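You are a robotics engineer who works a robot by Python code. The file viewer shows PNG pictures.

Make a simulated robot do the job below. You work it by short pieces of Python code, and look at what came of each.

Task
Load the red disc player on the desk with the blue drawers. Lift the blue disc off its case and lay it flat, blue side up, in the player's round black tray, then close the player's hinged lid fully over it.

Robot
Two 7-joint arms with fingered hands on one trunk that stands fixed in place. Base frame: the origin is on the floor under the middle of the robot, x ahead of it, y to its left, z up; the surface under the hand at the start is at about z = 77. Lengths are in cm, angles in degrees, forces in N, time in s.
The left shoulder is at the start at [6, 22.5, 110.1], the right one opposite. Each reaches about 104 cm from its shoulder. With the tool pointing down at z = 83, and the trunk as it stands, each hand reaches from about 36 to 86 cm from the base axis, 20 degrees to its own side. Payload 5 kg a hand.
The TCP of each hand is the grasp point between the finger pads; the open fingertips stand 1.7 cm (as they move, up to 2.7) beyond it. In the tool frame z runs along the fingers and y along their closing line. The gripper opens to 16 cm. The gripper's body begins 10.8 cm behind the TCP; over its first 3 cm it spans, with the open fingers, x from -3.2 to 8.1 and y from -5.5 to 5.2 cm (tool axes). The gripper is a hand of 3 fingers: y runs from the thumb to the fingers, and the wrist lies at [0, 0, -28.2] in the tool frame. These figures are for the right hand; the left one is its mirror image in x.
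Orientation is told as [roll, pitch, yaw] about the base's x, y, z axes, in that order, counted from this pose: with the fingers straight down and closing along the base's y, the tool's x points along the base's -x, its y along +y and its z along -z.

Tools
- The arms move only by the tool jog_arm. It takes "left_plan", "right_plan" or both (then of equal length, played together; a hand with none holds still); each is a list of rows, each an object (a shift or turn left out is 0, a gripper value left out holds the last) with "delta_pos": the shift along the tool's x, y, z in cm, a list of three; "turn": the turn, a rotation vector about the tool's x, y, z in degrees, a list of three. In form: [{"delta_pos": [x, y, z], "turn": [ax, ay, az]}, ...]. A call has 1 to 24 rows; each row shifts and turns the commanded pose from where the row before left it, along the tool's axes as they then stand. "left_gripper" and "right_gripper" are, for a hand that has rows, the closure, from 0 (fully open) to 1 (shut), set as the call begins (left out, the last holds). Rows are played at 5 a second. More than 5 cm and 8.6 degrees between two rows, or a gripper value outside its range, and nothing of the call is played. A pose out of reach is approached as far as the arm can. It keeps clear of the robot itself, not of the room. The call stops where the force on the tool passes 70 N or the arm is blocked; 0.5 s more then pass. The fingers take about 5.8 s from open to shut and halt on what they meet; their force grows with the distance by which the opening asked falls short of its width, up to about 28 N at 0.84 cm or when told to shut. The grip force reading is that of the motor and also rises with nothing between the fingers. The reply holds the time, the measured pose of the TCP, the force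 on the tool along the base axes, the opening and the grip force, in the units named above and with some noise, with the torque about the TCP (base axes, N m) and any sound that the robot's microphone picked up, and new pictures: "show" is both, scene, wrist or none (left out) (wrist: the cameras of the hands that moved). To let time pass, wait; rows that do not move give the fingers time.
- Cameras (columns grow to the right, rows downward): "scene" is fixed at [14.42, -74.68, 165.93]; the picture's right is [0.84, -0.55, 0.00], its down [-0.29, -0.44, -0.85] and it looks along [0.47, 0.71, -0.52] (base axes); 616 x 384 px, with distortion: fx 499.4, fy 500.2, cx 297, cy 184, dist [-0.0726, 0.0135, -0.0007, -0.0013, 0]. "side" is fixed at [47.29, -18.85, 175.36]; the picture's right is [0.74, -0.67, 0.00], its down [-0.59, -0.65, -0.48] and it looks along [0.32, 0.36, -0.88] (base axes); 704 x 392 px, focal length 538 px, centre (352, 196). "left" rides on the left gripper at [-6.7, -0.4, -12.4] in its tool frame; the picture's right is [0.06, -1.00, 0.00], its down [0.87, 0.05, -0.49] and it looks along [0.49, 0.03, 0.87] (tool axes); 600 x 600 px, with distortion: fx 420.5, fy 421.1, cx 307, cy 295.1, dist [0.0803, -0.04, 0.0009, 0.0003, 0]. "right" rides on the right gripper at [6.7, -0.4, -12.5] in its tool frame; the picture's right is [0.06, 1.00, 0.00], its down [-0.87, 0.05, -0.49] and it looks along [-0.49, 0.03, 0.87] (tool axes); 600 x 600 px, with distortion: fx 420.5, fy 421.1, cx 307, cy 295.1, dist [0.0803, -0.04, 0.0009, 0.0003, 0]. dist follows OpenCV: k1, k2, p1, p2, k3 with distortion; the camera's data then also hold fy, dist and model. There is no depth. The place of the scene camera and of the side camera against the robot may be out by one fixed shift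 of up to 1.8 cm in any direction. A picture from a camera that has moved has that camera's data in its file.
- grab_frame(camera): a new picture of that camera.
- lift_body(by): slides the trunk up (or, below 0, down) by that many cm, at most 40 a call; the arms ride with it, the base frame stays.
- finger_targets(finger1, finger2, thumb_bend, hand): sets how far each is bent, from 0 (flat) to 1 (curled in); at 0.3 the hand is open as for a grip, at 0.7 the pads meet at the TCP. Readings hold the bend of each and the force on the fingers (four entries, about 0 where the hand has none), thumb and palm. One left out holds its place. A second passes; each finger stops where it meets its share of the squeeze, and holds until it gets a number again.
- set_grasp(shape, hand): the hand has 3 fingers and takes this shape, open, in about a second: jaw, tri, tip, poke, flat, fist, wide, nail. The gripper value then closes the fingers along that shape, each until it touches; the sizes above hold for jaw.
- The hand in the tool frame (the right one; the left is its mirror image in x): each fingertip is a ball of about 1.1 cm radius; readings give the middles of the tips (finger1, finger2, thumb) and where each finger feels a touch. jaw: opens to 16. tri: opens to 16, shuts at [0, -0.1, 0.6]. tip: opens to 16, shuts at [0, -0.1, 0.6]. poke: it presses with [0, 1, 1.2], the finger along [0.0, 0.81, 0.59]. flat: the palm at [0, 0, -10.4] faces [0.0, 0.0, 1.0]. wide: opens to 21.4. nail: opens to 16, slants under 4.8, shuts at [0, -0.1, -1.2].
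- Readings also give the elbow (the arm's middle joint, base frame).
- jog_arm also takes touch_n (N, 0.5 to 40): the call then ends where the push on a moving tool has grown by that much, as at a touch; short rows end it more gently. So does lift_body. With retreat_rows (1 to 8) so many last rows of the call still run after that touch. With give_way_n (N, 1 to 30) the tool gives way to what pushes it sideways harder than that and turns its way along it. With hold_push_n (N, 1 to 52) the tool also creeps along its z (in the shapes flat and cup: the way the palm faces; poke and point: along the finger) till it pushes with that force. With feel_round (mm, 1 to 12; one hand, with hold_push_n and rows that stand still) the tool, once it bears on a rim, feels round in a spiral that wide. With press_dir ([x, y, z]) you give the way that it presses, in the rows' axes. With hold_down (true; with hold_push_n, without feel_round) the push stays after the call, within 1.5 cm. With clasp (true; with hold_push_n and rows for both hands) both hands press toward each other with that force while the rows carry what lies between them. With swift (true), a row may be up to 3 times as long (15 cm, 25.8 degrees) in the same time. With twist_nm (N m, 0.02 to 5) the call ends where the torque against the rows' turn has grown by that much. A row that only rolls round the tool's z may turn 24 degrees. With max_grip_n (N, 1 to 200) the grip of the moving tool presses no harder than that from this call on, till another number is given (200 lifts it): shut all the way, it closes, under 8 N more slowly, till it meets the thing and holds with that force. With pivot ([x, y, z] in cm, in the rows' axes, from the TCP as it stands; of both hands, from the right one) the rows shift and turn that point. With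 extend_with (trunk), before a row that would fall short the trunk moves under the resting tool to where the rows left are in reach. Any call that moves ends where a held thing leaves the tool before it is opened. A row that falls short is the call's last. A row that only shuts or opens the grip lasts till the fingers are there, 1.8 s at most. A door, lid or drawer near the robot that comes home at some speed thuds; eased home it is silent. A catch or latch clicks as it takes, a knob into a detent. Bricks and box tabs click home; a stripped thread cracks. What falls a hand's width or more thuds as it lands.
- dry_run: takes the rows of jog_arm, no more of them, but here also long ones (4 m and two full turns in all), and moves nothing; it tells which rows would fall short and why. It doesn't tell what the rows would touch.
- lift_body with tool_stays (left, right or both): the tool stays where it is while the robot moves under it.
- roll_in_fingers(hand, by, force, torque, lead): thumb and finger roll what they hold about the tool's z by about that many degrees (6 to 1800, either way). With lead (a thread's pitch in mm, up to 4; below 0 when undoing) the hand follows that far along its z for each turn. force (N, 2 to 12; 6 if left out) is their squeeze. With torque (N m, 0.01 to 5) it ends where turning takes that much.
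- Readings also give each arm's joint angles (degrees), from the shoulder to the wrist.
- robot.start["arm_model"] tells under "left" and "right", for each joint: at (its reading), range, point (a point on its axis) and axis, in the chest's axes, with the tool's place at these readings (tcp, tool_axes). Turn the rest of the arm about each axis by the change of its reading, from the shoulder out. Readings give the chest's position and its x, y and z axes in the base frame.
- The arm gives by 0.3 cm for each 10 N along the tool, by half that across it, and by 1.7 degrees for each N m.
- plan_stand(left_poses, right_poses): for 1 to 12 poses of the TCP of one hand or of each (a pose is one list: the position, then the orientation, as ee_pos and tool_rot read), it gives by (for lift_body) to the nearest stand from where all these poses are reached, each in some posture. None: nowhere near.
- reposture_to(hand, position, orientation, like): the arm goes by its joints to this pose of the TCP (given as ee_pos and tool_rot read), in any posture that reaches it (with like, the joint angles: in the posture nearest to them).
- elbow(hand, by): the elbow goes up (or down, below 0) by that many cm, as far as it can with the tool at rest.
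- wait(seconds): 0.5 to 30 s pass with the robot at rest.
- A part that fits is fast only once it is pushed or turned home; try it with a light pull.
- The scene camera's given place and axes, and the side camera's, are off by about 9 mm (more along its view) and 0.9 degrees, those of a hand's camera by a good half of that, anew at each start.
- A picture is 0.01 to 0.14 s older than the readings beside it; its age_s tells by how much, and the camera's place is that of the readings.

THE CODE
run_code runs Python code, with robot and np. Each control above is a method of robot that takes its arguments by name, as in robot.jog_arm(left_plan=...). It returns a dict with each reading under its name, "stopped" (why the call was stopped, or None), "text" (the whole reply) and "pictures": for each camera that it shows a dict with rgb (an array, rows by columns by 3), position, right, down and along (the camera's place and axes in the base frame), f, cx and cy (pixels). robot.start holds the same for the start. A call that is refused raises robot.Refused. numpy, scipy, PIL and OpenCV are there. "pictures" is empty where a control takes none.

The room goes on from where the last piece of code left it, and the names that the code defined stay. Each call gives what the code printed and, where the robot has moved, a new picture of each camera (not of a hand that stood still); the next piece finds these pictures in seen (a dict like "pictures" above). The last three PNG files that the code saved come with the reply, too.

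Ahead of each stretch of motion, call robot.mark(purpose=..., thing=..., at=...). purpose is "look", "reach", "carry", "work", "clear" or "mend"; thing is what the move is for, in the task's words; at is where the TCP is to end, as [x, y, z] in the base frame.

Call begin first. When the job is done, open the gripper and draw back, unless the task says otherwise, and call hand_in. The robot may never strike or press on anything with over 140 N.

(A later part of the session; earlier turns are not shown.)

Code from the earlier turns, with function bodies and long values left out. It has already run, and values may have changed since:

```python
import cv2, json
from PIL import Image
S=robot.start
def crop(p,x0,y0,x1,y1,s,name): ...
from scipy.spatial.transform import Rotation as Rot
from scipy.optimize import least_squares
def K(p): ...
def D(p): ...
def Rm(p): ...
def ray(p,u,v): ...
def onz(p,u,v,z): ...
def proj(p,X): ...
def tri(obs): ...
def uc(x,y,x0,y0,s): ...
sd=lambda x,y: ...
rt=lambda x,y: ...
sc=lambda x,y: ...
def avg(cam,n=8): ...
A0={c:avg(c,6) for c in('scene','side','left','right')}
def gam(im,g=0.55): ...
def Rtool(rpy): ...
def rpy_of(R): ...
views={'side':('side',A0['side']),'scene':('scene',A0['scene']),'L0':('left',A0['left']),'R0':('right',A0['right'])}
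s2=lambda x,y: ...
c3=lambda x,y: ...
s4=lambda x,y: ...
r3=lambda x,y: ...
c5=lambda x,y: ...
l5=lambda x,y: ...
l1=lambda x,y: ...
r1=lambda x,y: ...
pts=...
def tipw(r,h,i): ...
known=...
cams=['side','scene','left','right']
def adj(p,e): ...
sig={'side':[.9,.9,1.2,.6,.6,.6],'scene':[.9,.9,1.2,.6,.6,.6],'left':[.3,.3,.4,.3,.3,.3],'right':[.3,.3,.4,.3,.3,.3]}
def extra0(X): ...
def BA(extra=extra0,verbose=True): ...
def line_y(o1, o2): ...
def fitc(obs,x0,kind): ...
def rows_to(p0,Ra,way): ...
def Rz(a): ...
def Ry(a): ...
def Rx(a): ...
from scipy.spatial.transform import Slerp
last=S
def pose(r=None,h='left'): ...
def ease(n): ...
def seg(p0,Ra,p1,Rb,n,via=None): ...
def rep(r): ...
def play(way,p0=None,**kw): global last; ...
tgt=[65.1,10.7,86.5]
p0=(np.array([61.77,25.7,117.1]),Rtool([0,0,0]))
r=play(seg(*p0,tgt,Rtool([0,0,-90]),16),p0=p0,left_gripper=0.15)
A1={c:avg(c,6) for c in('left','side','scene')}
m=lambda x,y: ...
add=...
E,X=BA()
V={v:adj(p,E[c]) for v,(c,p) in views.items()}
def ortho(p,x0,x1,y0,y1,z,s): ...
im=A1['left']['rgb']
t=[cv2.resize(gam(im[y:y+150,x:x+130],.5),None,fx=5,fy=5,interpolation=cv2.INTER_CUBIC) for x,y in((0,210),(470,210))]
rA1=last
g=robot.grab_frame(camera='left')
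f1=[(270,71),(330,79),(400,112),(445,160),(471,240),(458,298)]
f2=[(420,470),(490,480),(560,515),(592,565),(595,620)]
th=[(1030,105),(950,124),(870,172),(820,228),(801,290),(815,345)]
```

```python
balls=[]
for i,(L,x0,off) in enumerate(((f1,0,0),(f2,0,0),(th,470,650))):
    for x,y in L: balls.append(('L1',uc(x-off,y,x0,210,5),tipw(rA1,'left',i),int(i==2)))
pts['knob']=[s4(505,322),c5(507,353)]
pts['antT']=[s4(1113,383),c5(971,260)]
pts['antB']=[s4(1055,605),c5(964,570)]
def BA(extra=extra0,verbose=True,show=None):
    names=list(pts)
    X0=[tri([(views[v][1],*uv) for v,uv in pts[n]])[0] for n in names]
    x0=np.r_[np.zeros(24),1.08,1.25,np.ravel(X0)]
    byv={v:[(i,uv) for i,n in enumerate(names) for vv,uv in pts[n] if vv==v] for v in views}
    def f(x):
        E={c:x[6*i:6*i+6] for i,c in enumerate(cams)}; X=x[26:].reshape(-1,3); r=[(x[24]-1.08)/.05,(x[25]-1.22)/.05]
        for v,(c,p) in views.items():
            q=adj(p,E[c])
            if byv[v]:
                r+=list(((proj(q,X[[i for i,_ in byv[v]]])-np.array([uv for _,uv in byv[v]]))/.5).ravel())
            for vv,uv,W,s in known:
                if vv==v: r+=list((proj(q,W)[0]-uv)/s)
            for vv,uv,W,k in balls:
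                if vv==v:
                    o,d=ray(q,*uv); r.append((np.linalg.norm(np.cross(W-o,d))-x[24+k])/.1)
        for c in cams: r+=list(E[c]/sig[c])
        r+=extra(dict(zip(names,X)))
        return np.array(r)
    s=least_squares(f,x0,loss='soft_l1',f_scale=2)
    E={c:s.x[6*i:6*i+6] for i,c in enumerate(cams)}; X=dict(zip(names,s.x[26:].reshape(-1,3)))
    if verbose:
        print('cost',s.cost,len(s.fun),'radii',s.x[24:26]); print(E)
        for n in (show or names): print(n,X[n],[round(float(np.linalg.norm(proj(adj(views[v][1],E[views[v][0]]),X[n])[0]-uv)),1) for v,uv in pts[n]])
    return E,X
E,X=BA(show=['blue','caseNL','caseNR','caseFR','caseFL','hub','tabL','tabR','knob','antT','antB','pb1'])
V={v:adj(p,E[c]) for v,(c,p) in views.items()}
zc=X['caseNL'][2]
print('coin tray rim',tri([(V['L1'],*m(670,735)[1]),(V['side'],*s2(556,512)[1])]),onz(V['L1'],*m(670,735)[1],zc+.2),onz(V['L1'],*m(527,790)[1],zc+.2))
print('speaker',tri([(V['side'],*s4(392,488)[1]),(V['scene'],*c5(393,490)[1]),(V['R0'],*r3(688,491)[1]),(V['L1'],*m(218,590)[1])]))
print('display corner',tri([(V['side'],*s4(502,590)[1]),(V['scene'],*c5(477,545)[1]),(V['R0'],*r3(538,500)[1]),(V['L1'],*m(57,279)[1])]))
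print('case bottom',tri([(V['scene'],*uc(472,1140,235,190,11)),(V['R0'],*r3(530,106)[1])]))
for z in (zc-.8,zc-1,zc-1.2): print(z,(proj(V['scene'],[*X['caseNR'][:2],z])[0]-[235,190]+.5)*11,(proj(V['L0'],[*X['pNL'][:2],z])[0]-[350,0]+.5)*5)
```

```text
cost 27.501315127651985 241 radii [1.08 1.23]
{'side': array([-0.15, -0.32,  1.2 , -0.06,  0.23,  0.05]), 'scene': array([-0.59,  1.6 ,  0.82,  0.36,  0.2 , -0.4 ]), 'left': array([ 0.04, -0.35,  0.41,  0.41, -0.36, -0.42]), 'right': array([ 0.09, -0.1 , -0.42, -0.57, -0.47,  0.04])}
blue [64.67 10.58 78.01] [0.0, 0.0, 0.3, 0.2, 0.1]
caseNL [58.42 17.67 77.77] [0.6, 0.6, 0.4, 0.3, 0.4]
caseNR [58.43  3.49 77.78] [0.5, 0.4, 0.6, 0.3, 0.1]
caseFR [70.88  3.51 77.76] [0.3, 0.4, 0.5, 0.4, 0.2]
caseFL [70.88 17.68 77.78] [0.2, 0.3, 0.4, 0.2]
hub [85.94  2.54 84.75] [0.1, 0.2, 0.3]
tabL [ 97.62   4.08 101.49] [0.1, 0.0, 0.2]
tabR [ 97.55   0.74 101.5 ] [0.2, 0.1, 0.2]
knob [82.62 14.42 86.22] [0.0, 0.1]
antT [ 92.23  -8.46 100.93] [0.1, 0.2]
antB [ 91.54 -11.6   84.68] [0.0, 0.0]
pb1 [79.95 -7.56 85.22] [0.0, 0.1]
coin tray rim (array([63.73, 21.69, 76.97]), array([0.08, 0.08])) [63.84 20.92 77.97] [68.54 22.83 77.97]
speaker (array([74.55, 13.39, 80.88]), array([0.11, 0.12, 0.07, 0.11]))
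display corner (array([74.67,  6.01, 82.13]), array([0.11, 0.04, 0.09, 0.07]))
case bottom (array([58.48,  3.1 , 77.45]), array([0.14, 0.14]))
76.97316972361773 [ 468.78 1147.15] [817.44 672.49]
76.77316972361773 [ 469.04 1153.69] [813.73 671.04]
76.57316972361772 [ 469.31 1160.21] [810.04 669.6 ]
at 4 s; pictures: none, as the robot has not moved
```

```python
def ease(n):
    k=max(1,min(3,n//3)); w=np.array([min(i+.7,n-i-.3,k) for i in range(n)],float); return np.cumsum(w)/w.sum()
Rg=Rtool([0,0,132])
tgt=np.array([64.67,10.58,80.3])
p0=(np.array([65.1,10.68,86.42]),Rtool([0,0,-90]))
way=seg(*p0,tgt,Rg,19)
print(robot.dry_run(left_plan=rows_to(*p0,way+[([61.25,14.25,78.7],Rg),([64,13,92],Rg),([85.9,2.5,87.5],Rz(-8)@Ry(-14)@Rtool([0,0,180]))]))['text'])
robot.mark(purpose='reach',thing='blue disc',at=[64.7,10.6,79.7])
r=play(way,p0=p0,left_gripper=0.59)
cmd=(tgt,Rg)
A2=avg('left',8); rA2=last
crop(A2,0,0,600,600,2,'a.png')
```

```text
every row is in reach
left fingertips at the last pose, as now bent (base frame): [[83.5, -5.1, 86.6], [86.4, -5.5, 87.3], [87.1, 10.4, 87.0]]
t 7.9 stop None
{'ee_pos': [64.74, 10.59, 80.35], 'tool_rot': [0.1, -0.1, 131.7], 'force': [0.6, -0.1, -0.1], 'torque': [-0.02, -0.01, -0.02], 'finger_gap': 6.51, 'grip_force': 0.1, 'shape': 'jaw', 'bend': [0.54, 0.54, 0.54], 'finger forces': [0.1, 0.0, 0.0, 0.0, 0.1, 0.0], 'fingertips': [[-1.46, 4.38, 0.58], [1.46, 4.3, 0.56], [-0.08, -4.45, 0.53]], 'joint angles': [6.9, 58.1, 26.7, 87.6, -71.9, 65.7, -108.4], 'elbow': [41.98, 31.3, 126.54]} {'chest position': [0.08, -0.05, 110.13]}
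at 8 s; pictures: scene, left, side, a.png
```

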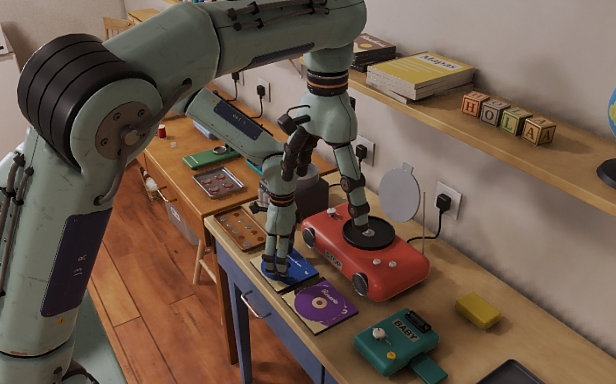

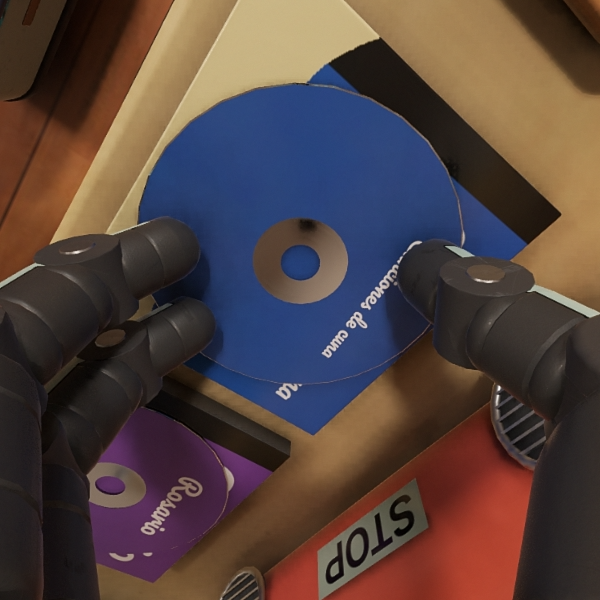

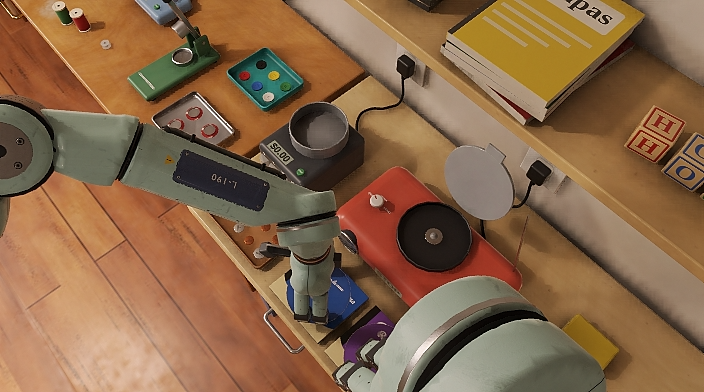

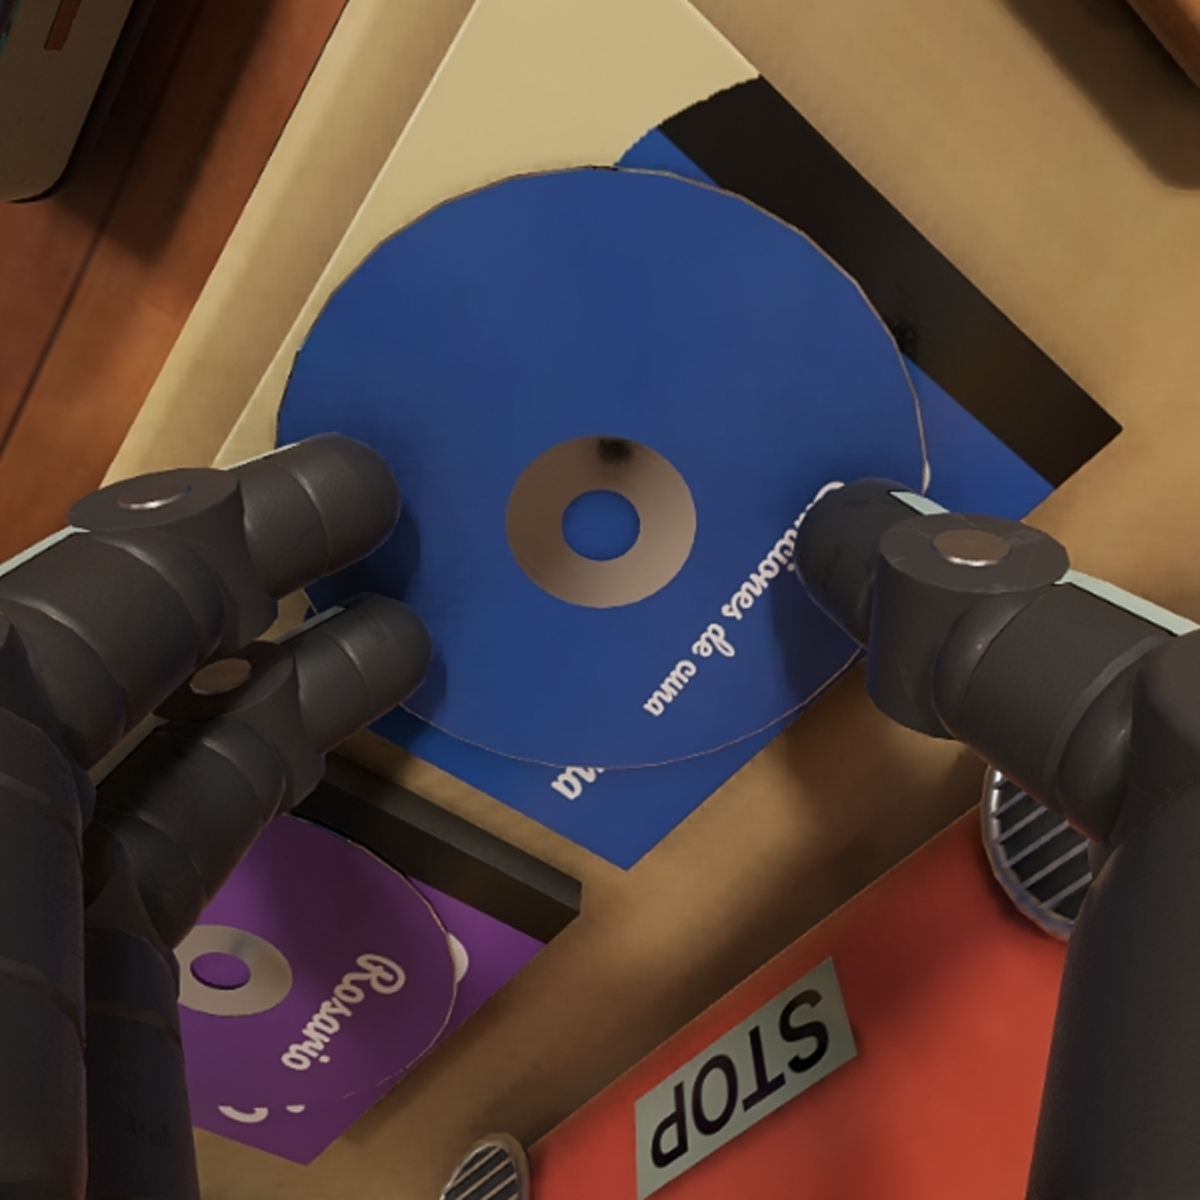

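```python
views['L2']=('left',A2)
m2=lambda x,y:('L2',uc(x,y,0,0,2))
for k,v in {'caseFR':m2(626,870),'caseFL':m2(1124,430),'blue':m2(600.5,526),'purple':m2(220,970),'pFR':m2(306,1165)}.items(): pts[k].append(v)
pts['disp']=[s4(502,590),c5(477,545),r3(538,500),m(57,279),m2(857,1054)]
for i,L in enumerate(([(330,433),(380,455),(401,500),(390,535)],[(375,593),(415,612),(431,650),(422,677)],[(870,478),(820,497),(797,550),(808,590)])):
    for x,y in L: balls.append(('L2',m2(x,y)[1],tipw(rA2,'left',i),int(i==2)))
E,X=BA(show=['blue','caseNL','caseNR','caseFR','caseFL','hub','disp','purple'])
V={v:adj(p,E[c]) for v,(c,p) in views.items()}
zc=X['caseNL'][2]
w=onz(V['L2'],*m2(580,912)[1],zc); print(w,[ (dz,(proj(V['L2'],w-[0,0,dz])[0]+.5)*2) for dz in(.6,.8,1.)],'seen 581,883')
robot.mark(purpose='work',thing='blue disc: slide it over the corner of its case to free its rim',at=[61.3,14.3,79.7])
r=play([(cmd[0]-[0,0,.15*i],Rg) for i in range(1,8)],p0=cmd,touch_n=1.5)
print(r['text'][:900])
```

```text
cost 36.66049897677202 273 radii [1.06 1.21]
{'side': array([-0.2 , -0.28,  1.22, -0.1 ,  0.2 ,  0.09]), 'scene': array([-0.56,  1.71,  0.97,  0.28,  0.21, -0.37]), 'left': array([ 0.01, -0.4 ,  0.26,  0.56, -0.44, -0.5 ]), 'right': array([ 0.1 , -0.08, -0.42, -0.54, -0.47,  0.09])}
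blue [64.65 10.51 78.13] [0.2, 0.2, 0.5, 0.1, 0.2, 0.1]
caseNL [58.41 17.59 77.96] [0.6, 0.8, 0.4, 0.5, 0.3]
caseNR [58.43  3.42 77.96] [0.5, 0.4, 0.6, 0.4, 0.1]
caseFR [70.85  3.45 77.94] [0.3, 0.4, 0.4, 0.3, 0.4, 0.3]
caseFL [70.85 17.56 77.97] [0.1, 0.3, 0.7, 0.0, 0.2]
hub [85.9   2.53 84.87] [0.1, 0.2, 0.2]
disp [74.62  5.99 82.23] [0.6, 0.1, 0.8, 0.2, 0.3]
purple [64.65 -5.43 78.11] [0.3, 0.3, 0.2]
[70.84  1.62 77.96] [(0.6, array([581.15, 892.83])), (0.8, array([581.36, 886.49])), (1.0, array([581.57, 880.26]))] seen 581,883
t 9.1 stop stopped in row 4 (left hand): the force on the tool changed by as much as was asked; the commanded pose now lies on the row's line, as far along as the tool got
{'ee_pos': [64.76, 10.41, 80.01], 'tool_rot': [0.1, 0.0, 131.8], 'force': [-0.1, -0.2, 0.8], 'torque': [-0.02, 0.01, -0.02], 'finger_gap': 6.52, 'grip_force': 0.1, 'shape': 'jaw', 'bend': [0.54, 0.54, 0.54], 'finger forces': [0.5, 0.3, 0.1, 0.0, 0.0, 0.1], 'fingertips': [[-1.46, 4.38, 0.58], [1.46, 4.3, 0.56], [-0.08, -4.45, 0.53]], 'touch': [[-1.6, 4.29, 1.91], [1.39, 4.26, 1.9], None], 'joint angles': [6.9, 58.4, 26.6, 87.5, -71.9, 65.4, -108.2], 'elbow': [41.82, 31.05, 126.05]} {'chest position': [0.07, -0.04, 110.13]}
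time: 9.1
left_ee_pos: [64.76, 10.41, 80.01]
left_tool_rot: [0.1, 0.0, 131.8]
left_force: [-0.1, -0.2, 0.8]
left_torque: [-0.02, 0.01, -0.02]
left_finger_gap: 6.52
left_grip_force: 0.1
left_shape: jaw
left_bend: [0.54, 0.54, 0.54]
left_finger forces: [0.5, 0.3, 0.1, 0.0, 0.0, 0.1]
left_fingertips: [[-1.46, 4.38, 0.58], [1.46, 4.3, 0.56], [-0.08, -4.45, 0.53]]
left_touch: [[-1.6, 4.29, 1.91], [1.39, 4.26, 1.9], -]
left_joint angles: [6.9, 58.4, 26.6, 87.5, -71.9, 65.4, -108.2]
left_elbow: [41.82, 31.05, 126.05]
right_ee_pos: [55.22, -19.1, 119.54]
right_tool_rot: [0.0, 0.1, 0.0]
right_force: [0.4, 0.0, 0.2]
right_torque: [0.0, -0.02, 0.03]
right_finger_gap: 15.99
right_grip_force: 0.0
right_shape: jaw
right_bend: [0.3, 0.3, 0.3]
right_finger forces: [0.0, 0.0, 0.0, 0.1, 0.1, 0.0]
right_fingertips: [[1.5, 8.96, 0.68], [-1.5, 9.0, 0.68], [0.05, -9.17, 0.48]]
right_joint angles: [-24.4, 18.4
at 9 s; pictures: scene, side
```

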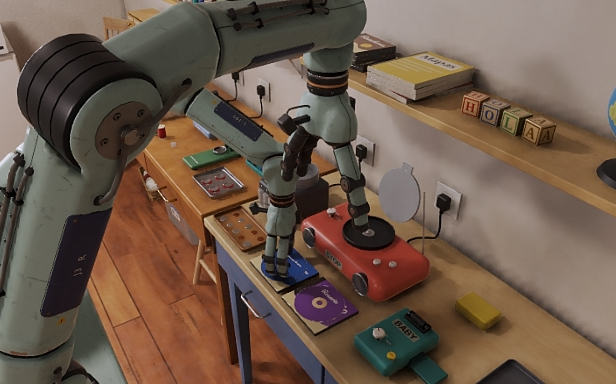

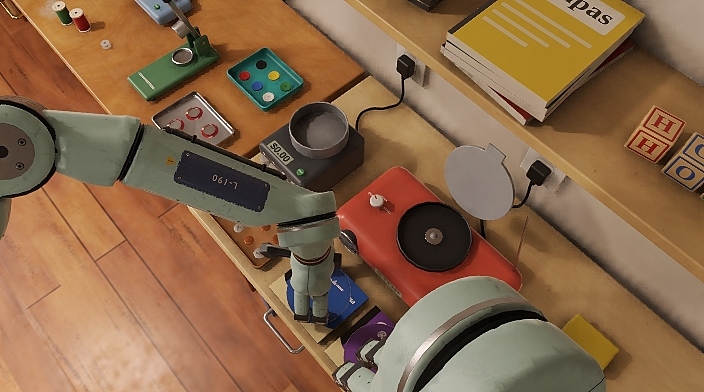

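```python
def hole(q,z,guess=None,R=None,dbg=False):
    # centre of the disc's silver ring by its outer and inner edges, on plane through guess
    c=np.array(guess,float); Rr=np.eye(3) if R is None else R
    im=q.get('rgbf',q['rgb'].astype(np.float32)); f=(im[...,0]-im[...,2]).astype(np.float32)
    for it in range(3):
        ps=[]
        for a in np.radians(np.arange(0,360,6)):
            u=Rr@np.array([np.cos(a),np.sin(a),0]); rs=np.arange(1.1 if it else .9,2.8,.01)
            uv=proj(q,c+rs[:,None]*u).astype(np.float32); v=cv2.remap(f,uv[None,:,0],uv[None,:,1],cv2.INTER_LINEAR)[0]
            g=np.convolve(np.gradient(v),np.hanning(11),'same'); k=np.argmin(g); ps.append(rs[k]*np.array([np.cos(a),np.sin(a)]))
        ps=np.array(ps); s=least_squares(lambda x:np.linalg.norm(ps-x[:2],axis=1)-x[2],[0,0,1.8],loss='cauchy',f_scale=.02)
        c=c+Rr@np.array([*s.x[:2],0])
    return c,s.x[2],np.median(np.abs(s.fun))
print(hole(V['L2'],78.13,X['blue']))
d=np.array([-3.4,3.65,0])
p,R=pose()
r=play([(p+d*s,R) for s in(.06,.15,.25,.33)],p0=(p,R),hold_push_n=2.5)
A3=adj(avg('left',4),E['left'])
print(hole(A3,78.13,X['blue']+.33*d),proj(A3,[X['caseFR'],X['caseFL']]))
```

```text
(array([64.65, 10.51, 78.13]), np.float64(1.784063089051556), np.float64(0.004572575477851837))
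t 10.3 stop None
{'ee_pos': [63.58, 11.72, 80.07], 'tool_rot': [0.4, 0.0, 132.0], 'force': [0.1, -1.0, 3.3], 'torque': [-0.08, 0.1, -0.03], 'finger_gap': 6.53, 'grip_force': 0.0, 'shape': 'jaw', 'bend': [0.53, 0.54, 0.54], 'finger forces': [2.6, 0.1, 0.0, 0.0, 0.0, 0.0], 'fingertips': [[-1.52, 4.21, 0.62], [1.46, 4.3, 0.56], [-0.08, -4.45, 0.53]], 'touch': [[-1.64, 4.41, 1.86], None, None], 'joint angles': [8.3, 56.7, 26.6, 90.6, -71.8, 63.9, -107.2], 'elbow': [41.58, 32.23, 126.85]} {'chest position': [0.06, -0.04, 110.13]}
(array([63.61, 11.39, 78.13]), np.float64(1.7970863375687443), np.float64(0.003735099911106432)) [[317.06 460.68]
 [557.37 260.66]]
at 10 s; pictures: scene, left, side
```

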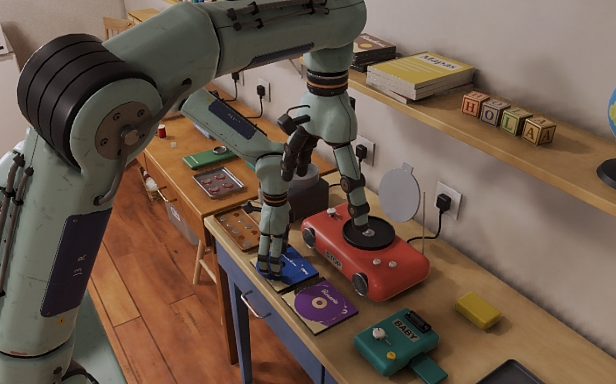

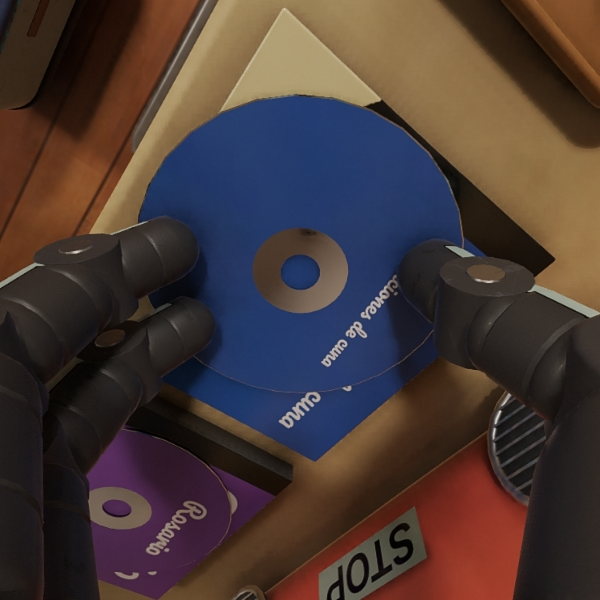

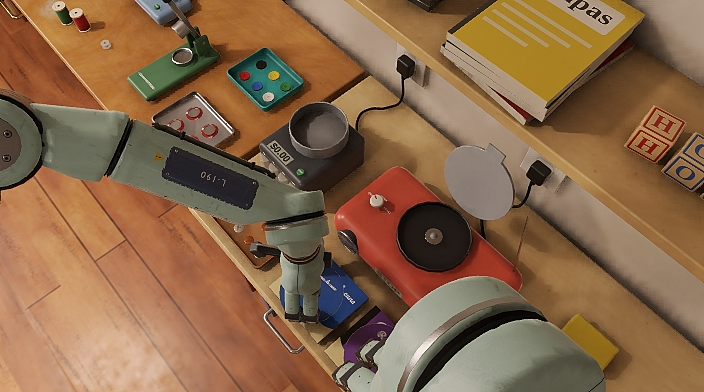

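```python
d=np.array([-2.5,2.85,0])
p,R=pose()
r=play(seg(p,R,p+d,Rg,7),p0=(p,R),hold_push_n=2.5)
A3=adj(avg('left',6),E['left'])
print(hole(A3,78.13,[61.2,14.2,78.13]),proj(A3,[X['caseFR'],X['caseFL']]))
crop(A3,0,0,600,600,2,'a.png')
```

```text
t 12.2 stop None
{'ee_pos': [60.98, 14.55, 80.09], 'tool_rot': [-0.3, 0.1, 132.2], 'force': [0.2, -0.9, 4.2], 'torque': [-0.15, 0.06, 0.06], 'finger_gap': 6.56, 'grip_force': 0.1, 'shape': 'jaw', 'bend': [0.54, 0.54, 0.54], 'finger forces': [0.0, 3.6, 0.0, 0.0, 0.1, 0.2], 'fingertips': [[-1.5, 4.34, 0.57], [1.46, 4.3, 0.56], [-0.08, -4.45, 0.53]], 'touch': [None, [1.38, 4.43, 1.93], None], 'joint angles': [11.2, 52.6, 26.1, 98.0, -72.5, 59.8, -104.1], 'elbow': [39.78, 34.61, 128.9]} {'chest position': [0.04, -0.05, 110.13]}
(array([61.26, 14.22, 78.13]), np.float64(1.792074517356694), np.float64(0.0025874139192301193)) [[317.37 509.71]
 [531.23 345.03]]
at 12 s; pictures: scene, left, side, a.png
```

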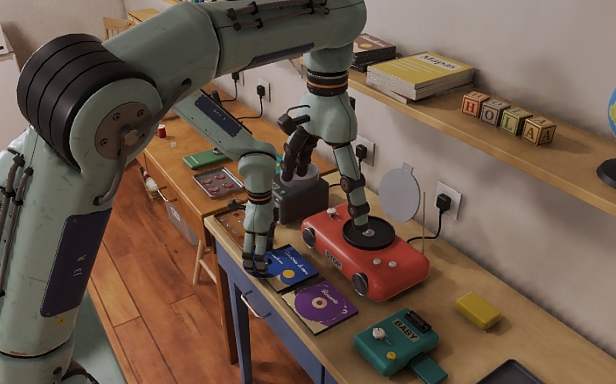

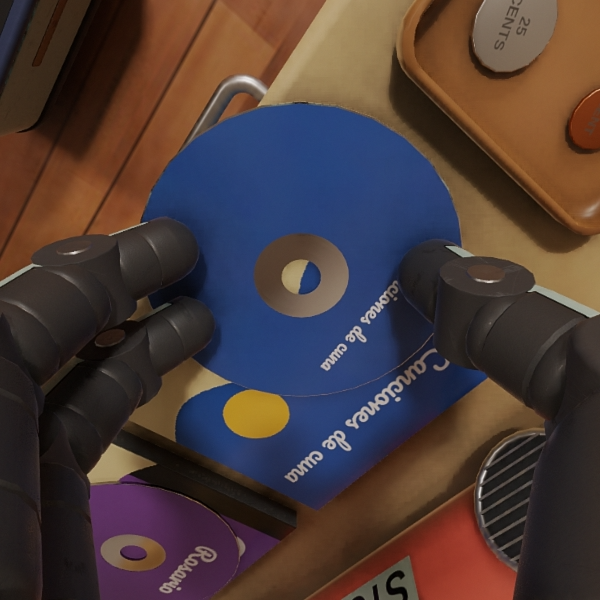

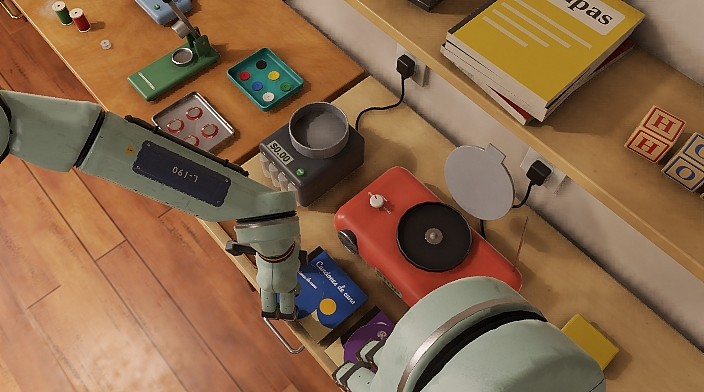

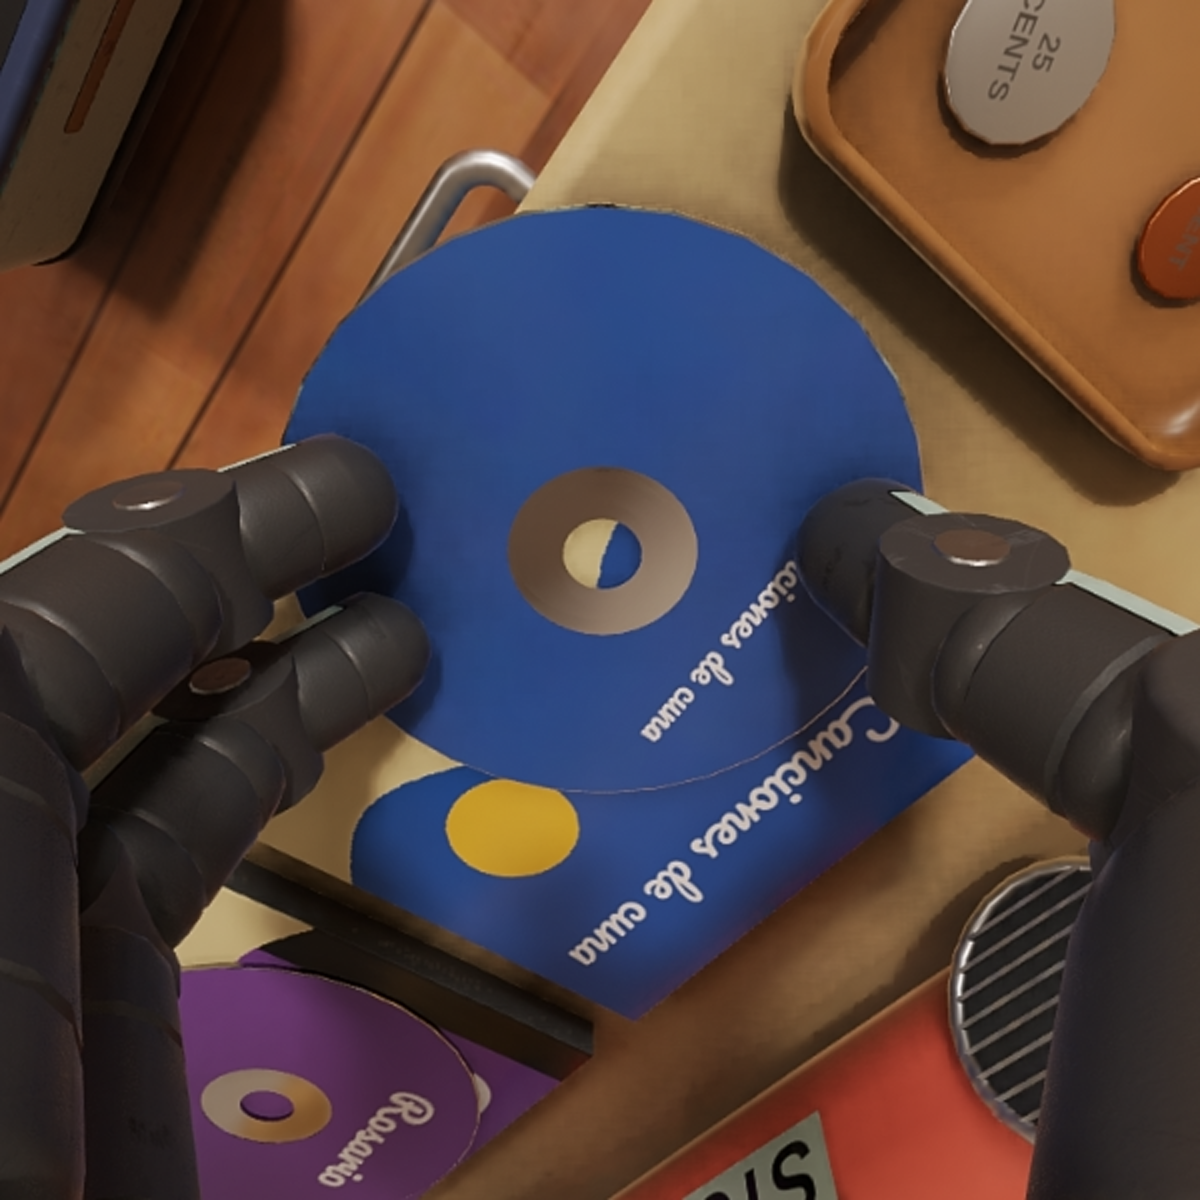

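```python
print('tray edge',[onz(A3,*uc(x,y,0,0,2),77.9) for x,y in((900,237),(1100,428))])
cD=np.array([61.26,14.22,78.13]); ty=Rg[:,1]
gp=cD-0.08*ty
robot.mark(purpose='reach',thing='blue disc',at=[float(gp[0]),float(gp[1]),78.9])
p,R=pose()
r=play([(p+[0,0,.35],R),(p+[0,0,.65],R)],p0=(p,R))
p,R=pose()
tg=np.array([gp[0],gp[1],80.45])
r=play(seg(p,R,tg,Rg,9),left_gripper=0.215)
A4=adj(avg('left',6),E['left'])
h=hole(A4,78.13,cD);print(h)
print([tipw(last,'left',i) for i in range(3)],[np.linalg.norm((tipw(last,'left',i)-h[0])[:2]) for i in range(3)])
```

```text
tray edge [array([61.55, 21.43, 77.9 ]), array([66.67, 21.48, 77.9 ])]
t 12.9 stop None
{'ee_pos': [61.15, 14.53, 80.49], 'tool_rot': [-0.2, 0.1, 132.2], 'force': [-0.3, -0.5, 1.2], 'torque': [-0.03, 0.03, -0.03], 'finger_gap': 6.57, 'grip_force': 0.2, 'shape': 'jaw', 'bend': [0.54, 0.53, 0.54], 'finger forces': [0.0, 0.0, 0.0, 0.0, 0.0, 0.1], 'fingertips': [[-1.5, 4.34, 0.57], [1.62, 4.39, 0.65], [-0.08, -4.45, 0.53]], 'joint angles': [11.1, 52.2, 26.2, 97.9, -72.2, 60.3, -104.5], 'elbow': [39.63, 34.55, 128.96]} {'chest position': [0.07, -0.03, 110.13]}
t 16.3 stop None
{'ee_pos': [61.15, 14.46, 80.71], 'tool_rot': [-0.3, 0.1, 132.2], 'force': [0.9, 0.2, -0.2], 'torque': [-0.02, -0.01, -0.01], 'finger_gap': 12.51, 'grip_force': 0.0, 'shape': 'jaw', 'bend': [0.39, 0.39, 0.39], 'finger forces': [0.0, 0.0, 0.0, 0.1, 0.0, 0.0], 'fingertips': [[-1.45, 7.35, 0.68], [1.47, 7.36, 0.69], [-0.03, -7.54, 0.5]], 'joint angles': [10.8, 52.3, 26.2, 97.5, -72.1, 60.6, -104.7], 'elbow': [39.34, 34.25, 129.01]} {'chest position': [0.07, -0.04, 110.13]}
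(array([61.25, 14.24, 78.13]), np.float64(1.7946174280787448), np.float64(0.004951062769526282))
[array([54.73, 10.6 , 79.99]), array([56.69,  8.43, 79.98]), array([66.72, 19.55, 80.25])] [np.float64(7.4667464743439895), np.float64(7.389832019922758), np.float64(7.6181381338243375)]
at 16 s; pictures: scene, left, side
```

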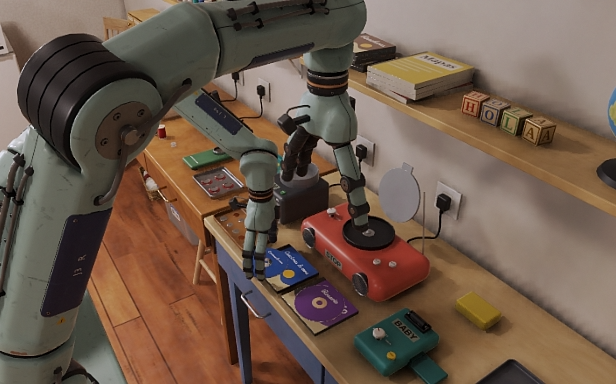

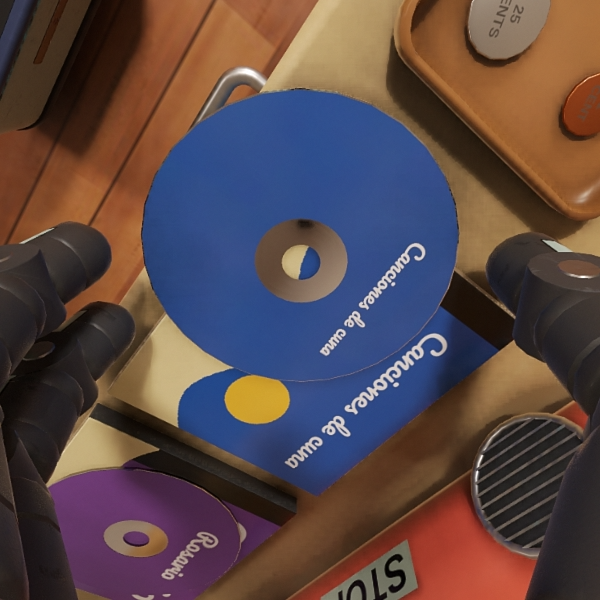

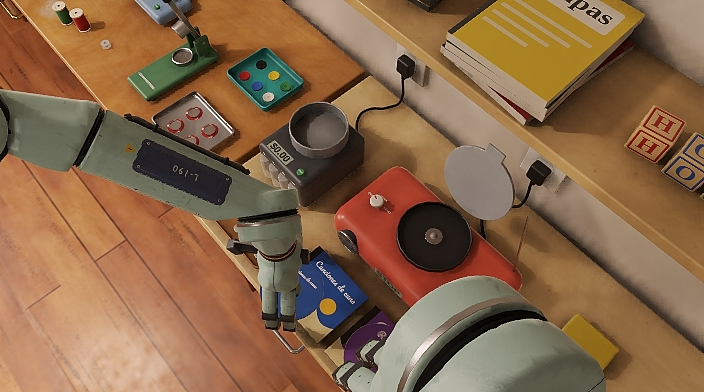

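```python
p,R=pose()
R2=R@Rx(-0.5)
way=[(p+[.08,-.08,-.4],R2)]+[(p+[.08,-.08,-z],R2) for z in(.8,1.15,1.45,1.65,1.8,1.95,2.1,2.25,2.4)]
r=play(way,touch_n=2.0)
A4=adj(avg('left',6),E['left'])
h=hole(A4,78.13,cD);print(h)
print([tipw(last,'left',i) for i in range(3)],[np.linalg.norm((tipw(last,'left',i)-h[0])[:2]) for i in range(3)])
p,R=pose();print('disc in tool',R.T@(h[0]-p))
```

```text
t 18.5 stop stopped in row 8 (left hand): the force on the tool changed by as much as was asked; the commanded pose now lies on the row's line, as far along as the tool got
{'ee_pos': [61.35, 14.14, 78.67], 'tool_rot': [0.4, -0.2, 131.7], 'force': [0.4, 1.0, 2.4], 'torque': [0.04, -0.08, 0.03], 'finger_gap': 12.54, 'grip_force': 0.0, 'shape': 'jaw', 'bend': [0.39, 0.39, 0.39], 'finger forces': [0.0, 0.0, 0.1, 0.0, 1.1, 0.0], 'fingertips': [[-1.45, 7.35, 0.68], [1.47, 7.14, 0.58], [-0.03, -7.54, 0.5]], 'touch': [None, None, [0.28, -8.2, 1.71]], 'joint angles': [10.8, 54.6, 25.4, 96.4, -72.4, 59.7, -105.0], 'elbow': [40.64, 34.18, 127.74]} {'chest position': [0.07, -0.04, 110.13]}
(array([61.19, 14.31, 78.13]), np.float64(1.7762156304653647), np.float64(0.004426189315039353))
[array([54.89, 10.33, 78.05]), array([56.99,  8.29, 78.13]), array([66.96, 19.18, 78.12])] [np.float64(7.452276751085539), np.float64(7.341399133593036), np.float64(7.541562673174951)]
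disc in tool [-0.23 -0.    0.54]
at 18 s; pictures: scene, left, side
```

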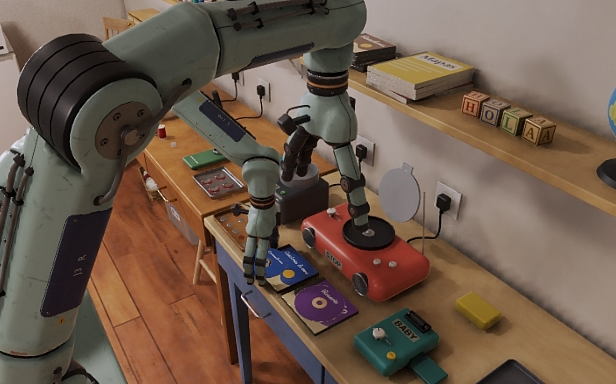

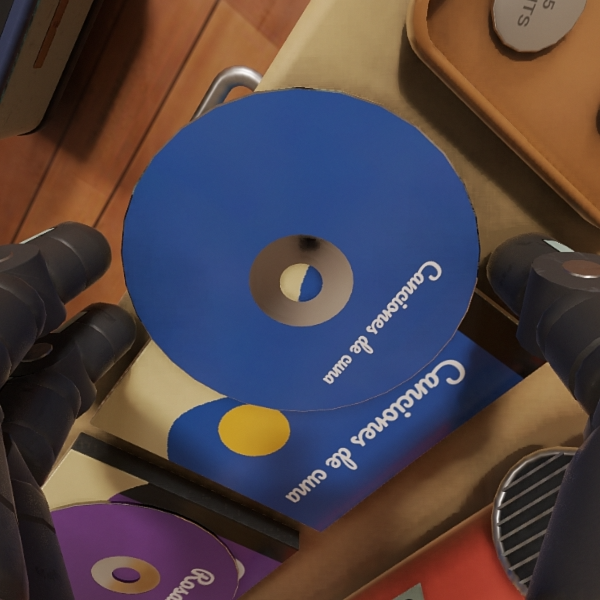

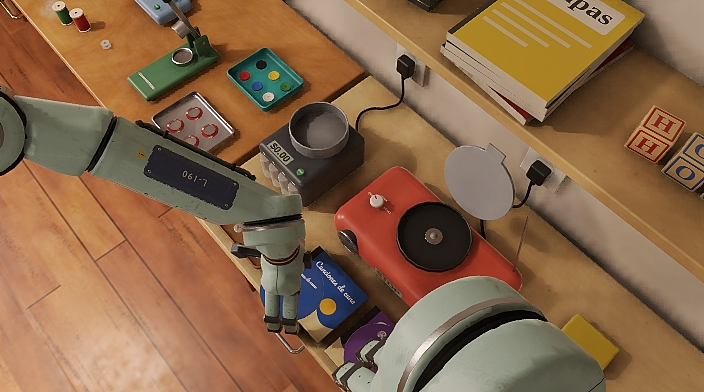

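```python
p,R=pose()
r=play([(p,R)]*4,left_gripper=0.33,max_grip_n=8)
def intool(guess=(0,0,.55),n=6):
    q0=avg('left',n); q=dict(q0)
    q['position']=np.array([-6.68,-.455,-12.66]); q['right'],q['down'],q['along']=np.array([[.0609,-.9981,0],[.8695,.053,-.4911],[.4902,.03,.8711]])
    q=adj(q,E['left'])
    c,rad,res=hole(q,0,guess); c2=q['position']+(c-q['position'])*1.79/rad
    return c2,rad,res,q,q0
o=intool();print(o[:3])
```

```text
t 20.0 stop None
{'ee_pos': [61.33, 14.12, 78.71], 'tool_rot': [0.5, -0.2, 131.5], 'force': [-0.2, -1.1, 1.6], 'mean force': [-0.21, -0.39, 1.53], 'torque': [-0.04, 0.0, 0.04], 'finger_gap': 11.09, 'grip_force': 8.0, 'shape': 'jaw', 'bend': [0.43, 0.43, 0.42], 'finger forces': [4.2, 4.3, 0.0, 0.1, 7.2, 0.0], 'fingertips': [[-1.47, 6.5, 0.66], [1.45, 6.48, 0.65], [-0.02, -6.99, 0.43]], 'touch': [[-1.51, 5.66, 0.58], [1.4, 5.96, 0.85], [-0.07, -6.09, 0.54]], 'joint angles': [10.9, 54.5, 25.5, 96.4, -72.2, 59.7, -105.2], 'elbow': [40.14, 34.23, 127.55]} {'chest position': [0.06, -0.04, 110.13]}
(array([-0.09, -0.1 ,  0.52]), np.float64(1.794136664564171), np.float64(0.004758726629481291))
at 20 s; pictures: scene, left, side
```

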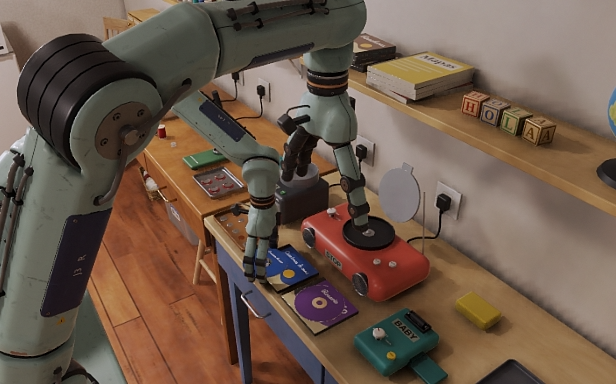

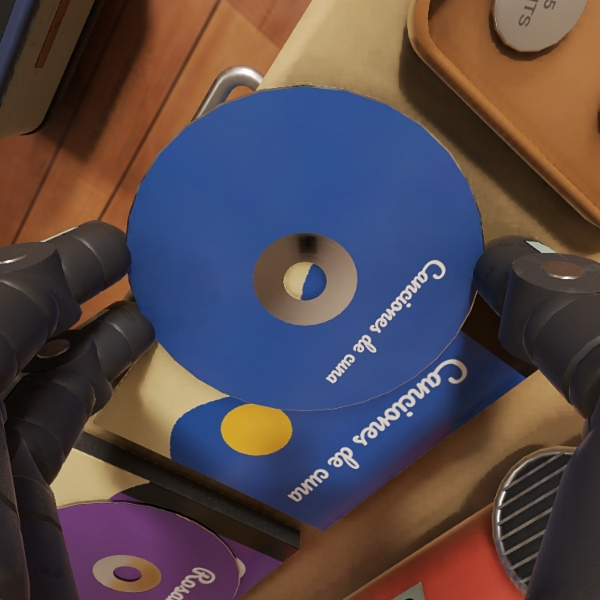

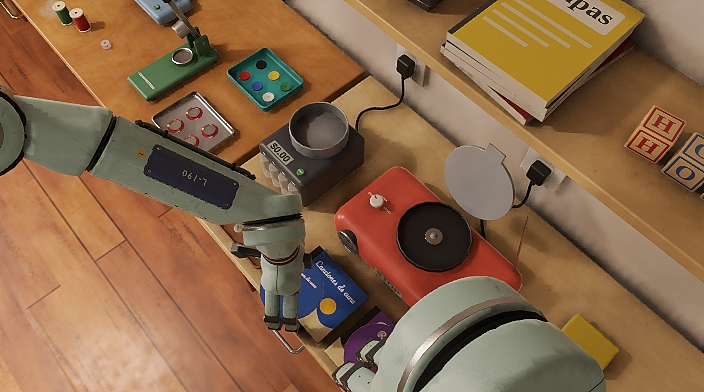

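```python
robot.mark(purpose='carry',thing='blue disc',at=[85.8,2.6,87.7])
p,R=pose()
r=play([(p+[0,0,.4],R),(p+[0.05,-.05,1.1],R),(p+[.3,-.3,1.9],R)])
o=intool();print(o[:3])
```

```text
t 21.0 stop None
{'ee_pos': [61.68, 14.03, 80.79], 'tool_rot': [0.4, -0.3, 131.7], 'force': [-0.1, 0.5, -0.6], 'torque': [0.0, -0.01, -0.01], 'finger_gap': 10.99, 'grip_force': 7.9, 'shape': 'jaw', 'bend': [0.43, 0.43, 0.42], 'finger forces': [3.9, 3.3, 0.0, 0.0, 7.4, 0.1], 'fingertips': [[-1.47, 6.5, 0.66], [1.47, 6.35, 0.6], [-0.02, -6.99, 0.43]], 'touch': [[-1.58, 5.59, 0.62], [1.26, 5.67, 0.57], [-0.1, -6.09, 0.55]], 'joint angles': [10.2, 53.0, 26.1, 95.9, -71.1, 61.7, -106.7], 'elbow': [40.06, 34.03, 128.47]} {'chest position': [0.07, -0.06, 110.13]}
(array([-0.1 , -0.12,  0.55]), np.float64(1.790447810843029), np.float64(0.0005135435825039947))
at 21 s; pictures: scene, left, side
```

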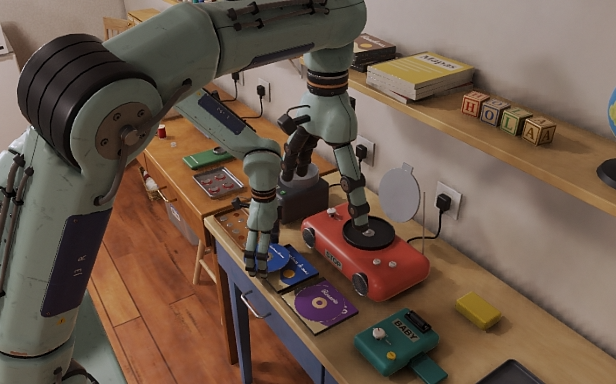

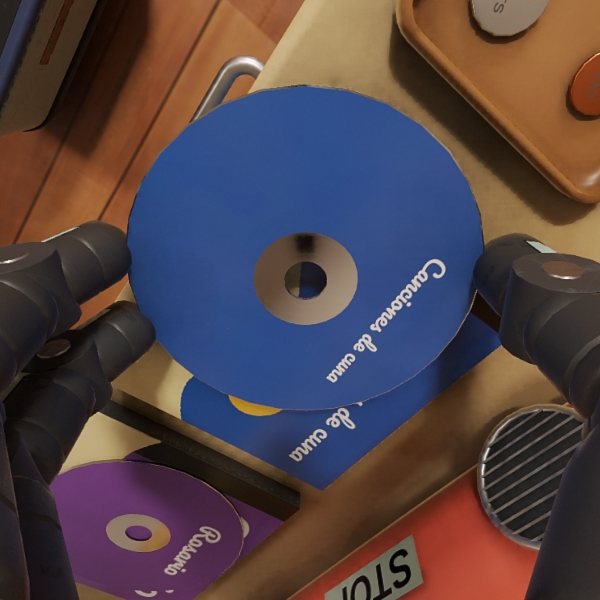

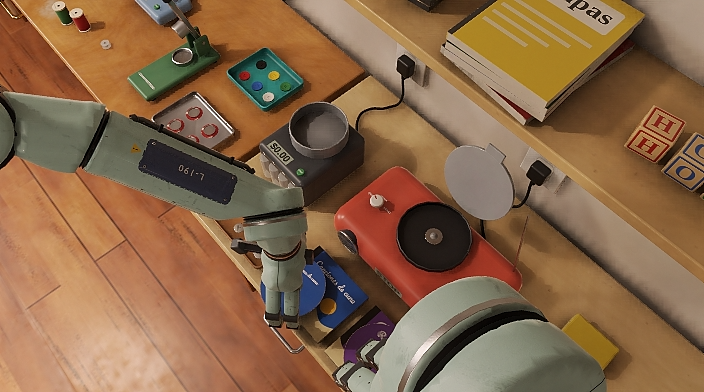

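```python
print('lid',fitc([s4(779,200),s4(865,101),s4(1055,290),s4(960,400),s4(840,335),c5(745,265),c5(850,412),c5(947,270),c5(830,138),r3(275,965),r3(395,866),r3(597,1070),r3(350,1135)],[96,2.6,93,7,105],'tilt'))
print('rim',fitc([s4(586,460),s4(730,327),s4(889,470),s4(745,601),c5(563,455),c5(825,462),c5(720,380),r3(279,735),r3(410,843),r3(577,715)],[86.6,2.6,85,7],'flat'))
a=cv2.resize(gam(A0['side']['rgb'][192:282,390:480],.45),None,fx=8,fy=8,interpolation=cv2.INTER_CUBIC)
b=cv2.resize(gam(A0['right']['rgb'][312:432,382:502],.45),None,fx=6,fy=6,interpolation=cv2.INTER_CUBIC)
Image.fromarray(np.hstack([a,b])).save('a.png')
a=cv2.resize(gam(A0['side']['rgb'][221:251,419:449],.7),None,fx=20,fy=20,interpolation=cv2.INTER_CUBIC)
b=cv2.resize(A0['right']['rgb'][358:388,426:456],None,fx=20,fy=20,interpolation=cv2.INTER_CUBIC)
Image.fromarray(np.hstack([a,b])).save('b.png')
p,R=pose()
def Rplace(tilt,az=-12,roll=0): return Rz(az)@Ry(-tilt)@Rz(roll)@Rtool([0,0,180])
for tilt in(11,12,13,14):
    Rp=Rplace(tilt,-12,6)
    print(tilt,robot.dry_run(left_plan=rows_to(p,R,[([66,11,91],R),([85.6,2.7,91.5],Rp),([85.7,2.6,87.6],Rp)]))['text'])
```

```text
lid (array([ 95.39,   2.56,  93.08,   7.16, 104.46]), np.float64(0.1057524690527929))
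rim (array([85.79,  2.44, 85.67,  6.81]), np.float64(0.14667800528404573))
11 left hand would fall short: row 2, 3 (row 2: the arm is stretched; short by 1.5 cm and 3.0 degrees; no clear posture reaches the last pose from here; it does with the tool turned by [-2.0, -15.0, 0.0] degrees about the base axes; with extend_with the robot looks for a place from which the rows are in reach)
left fingertips at the last pose, as now bent (base frame): [[83.6, -3.7, 86.9], [86.6, -3.9, 87.4], [86.5, 9.5, 87.0]]
12 left hand would fall short: row 2, 3 (row 2: the arm is stretched; short by 0.8 cm and 2.0 degrees; no clear posture reaches the last pose from here; it does with the tool turned by [-2.0, -15.0, 0.0] degrees about the base axes; with extend_with the robot looks for a place from which the rows are in reach)
left fingertips at the last pose, as now bent (base frame): [[83.6, -3.7, 86.9], [86.6, -3.9, 87.5], [86.5, 9.5, 87.0]]
13 every row is in reach
left fingertips at the last pose, as now bent (base frame): [[83.7, -3.7, 86.8], [86.6, -3.9, 87.5], [86.5, 9.5, 86.9]]
14 every row is in reach
left fingertips at the last pose, as now bent (base frame): [[83.7, -3.7, 86.8], [86.6, -3.9, 87.6], [86.5, 9.5, 86.9]]
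at 21 s; pictures: scene, side, a.png, b.png
```

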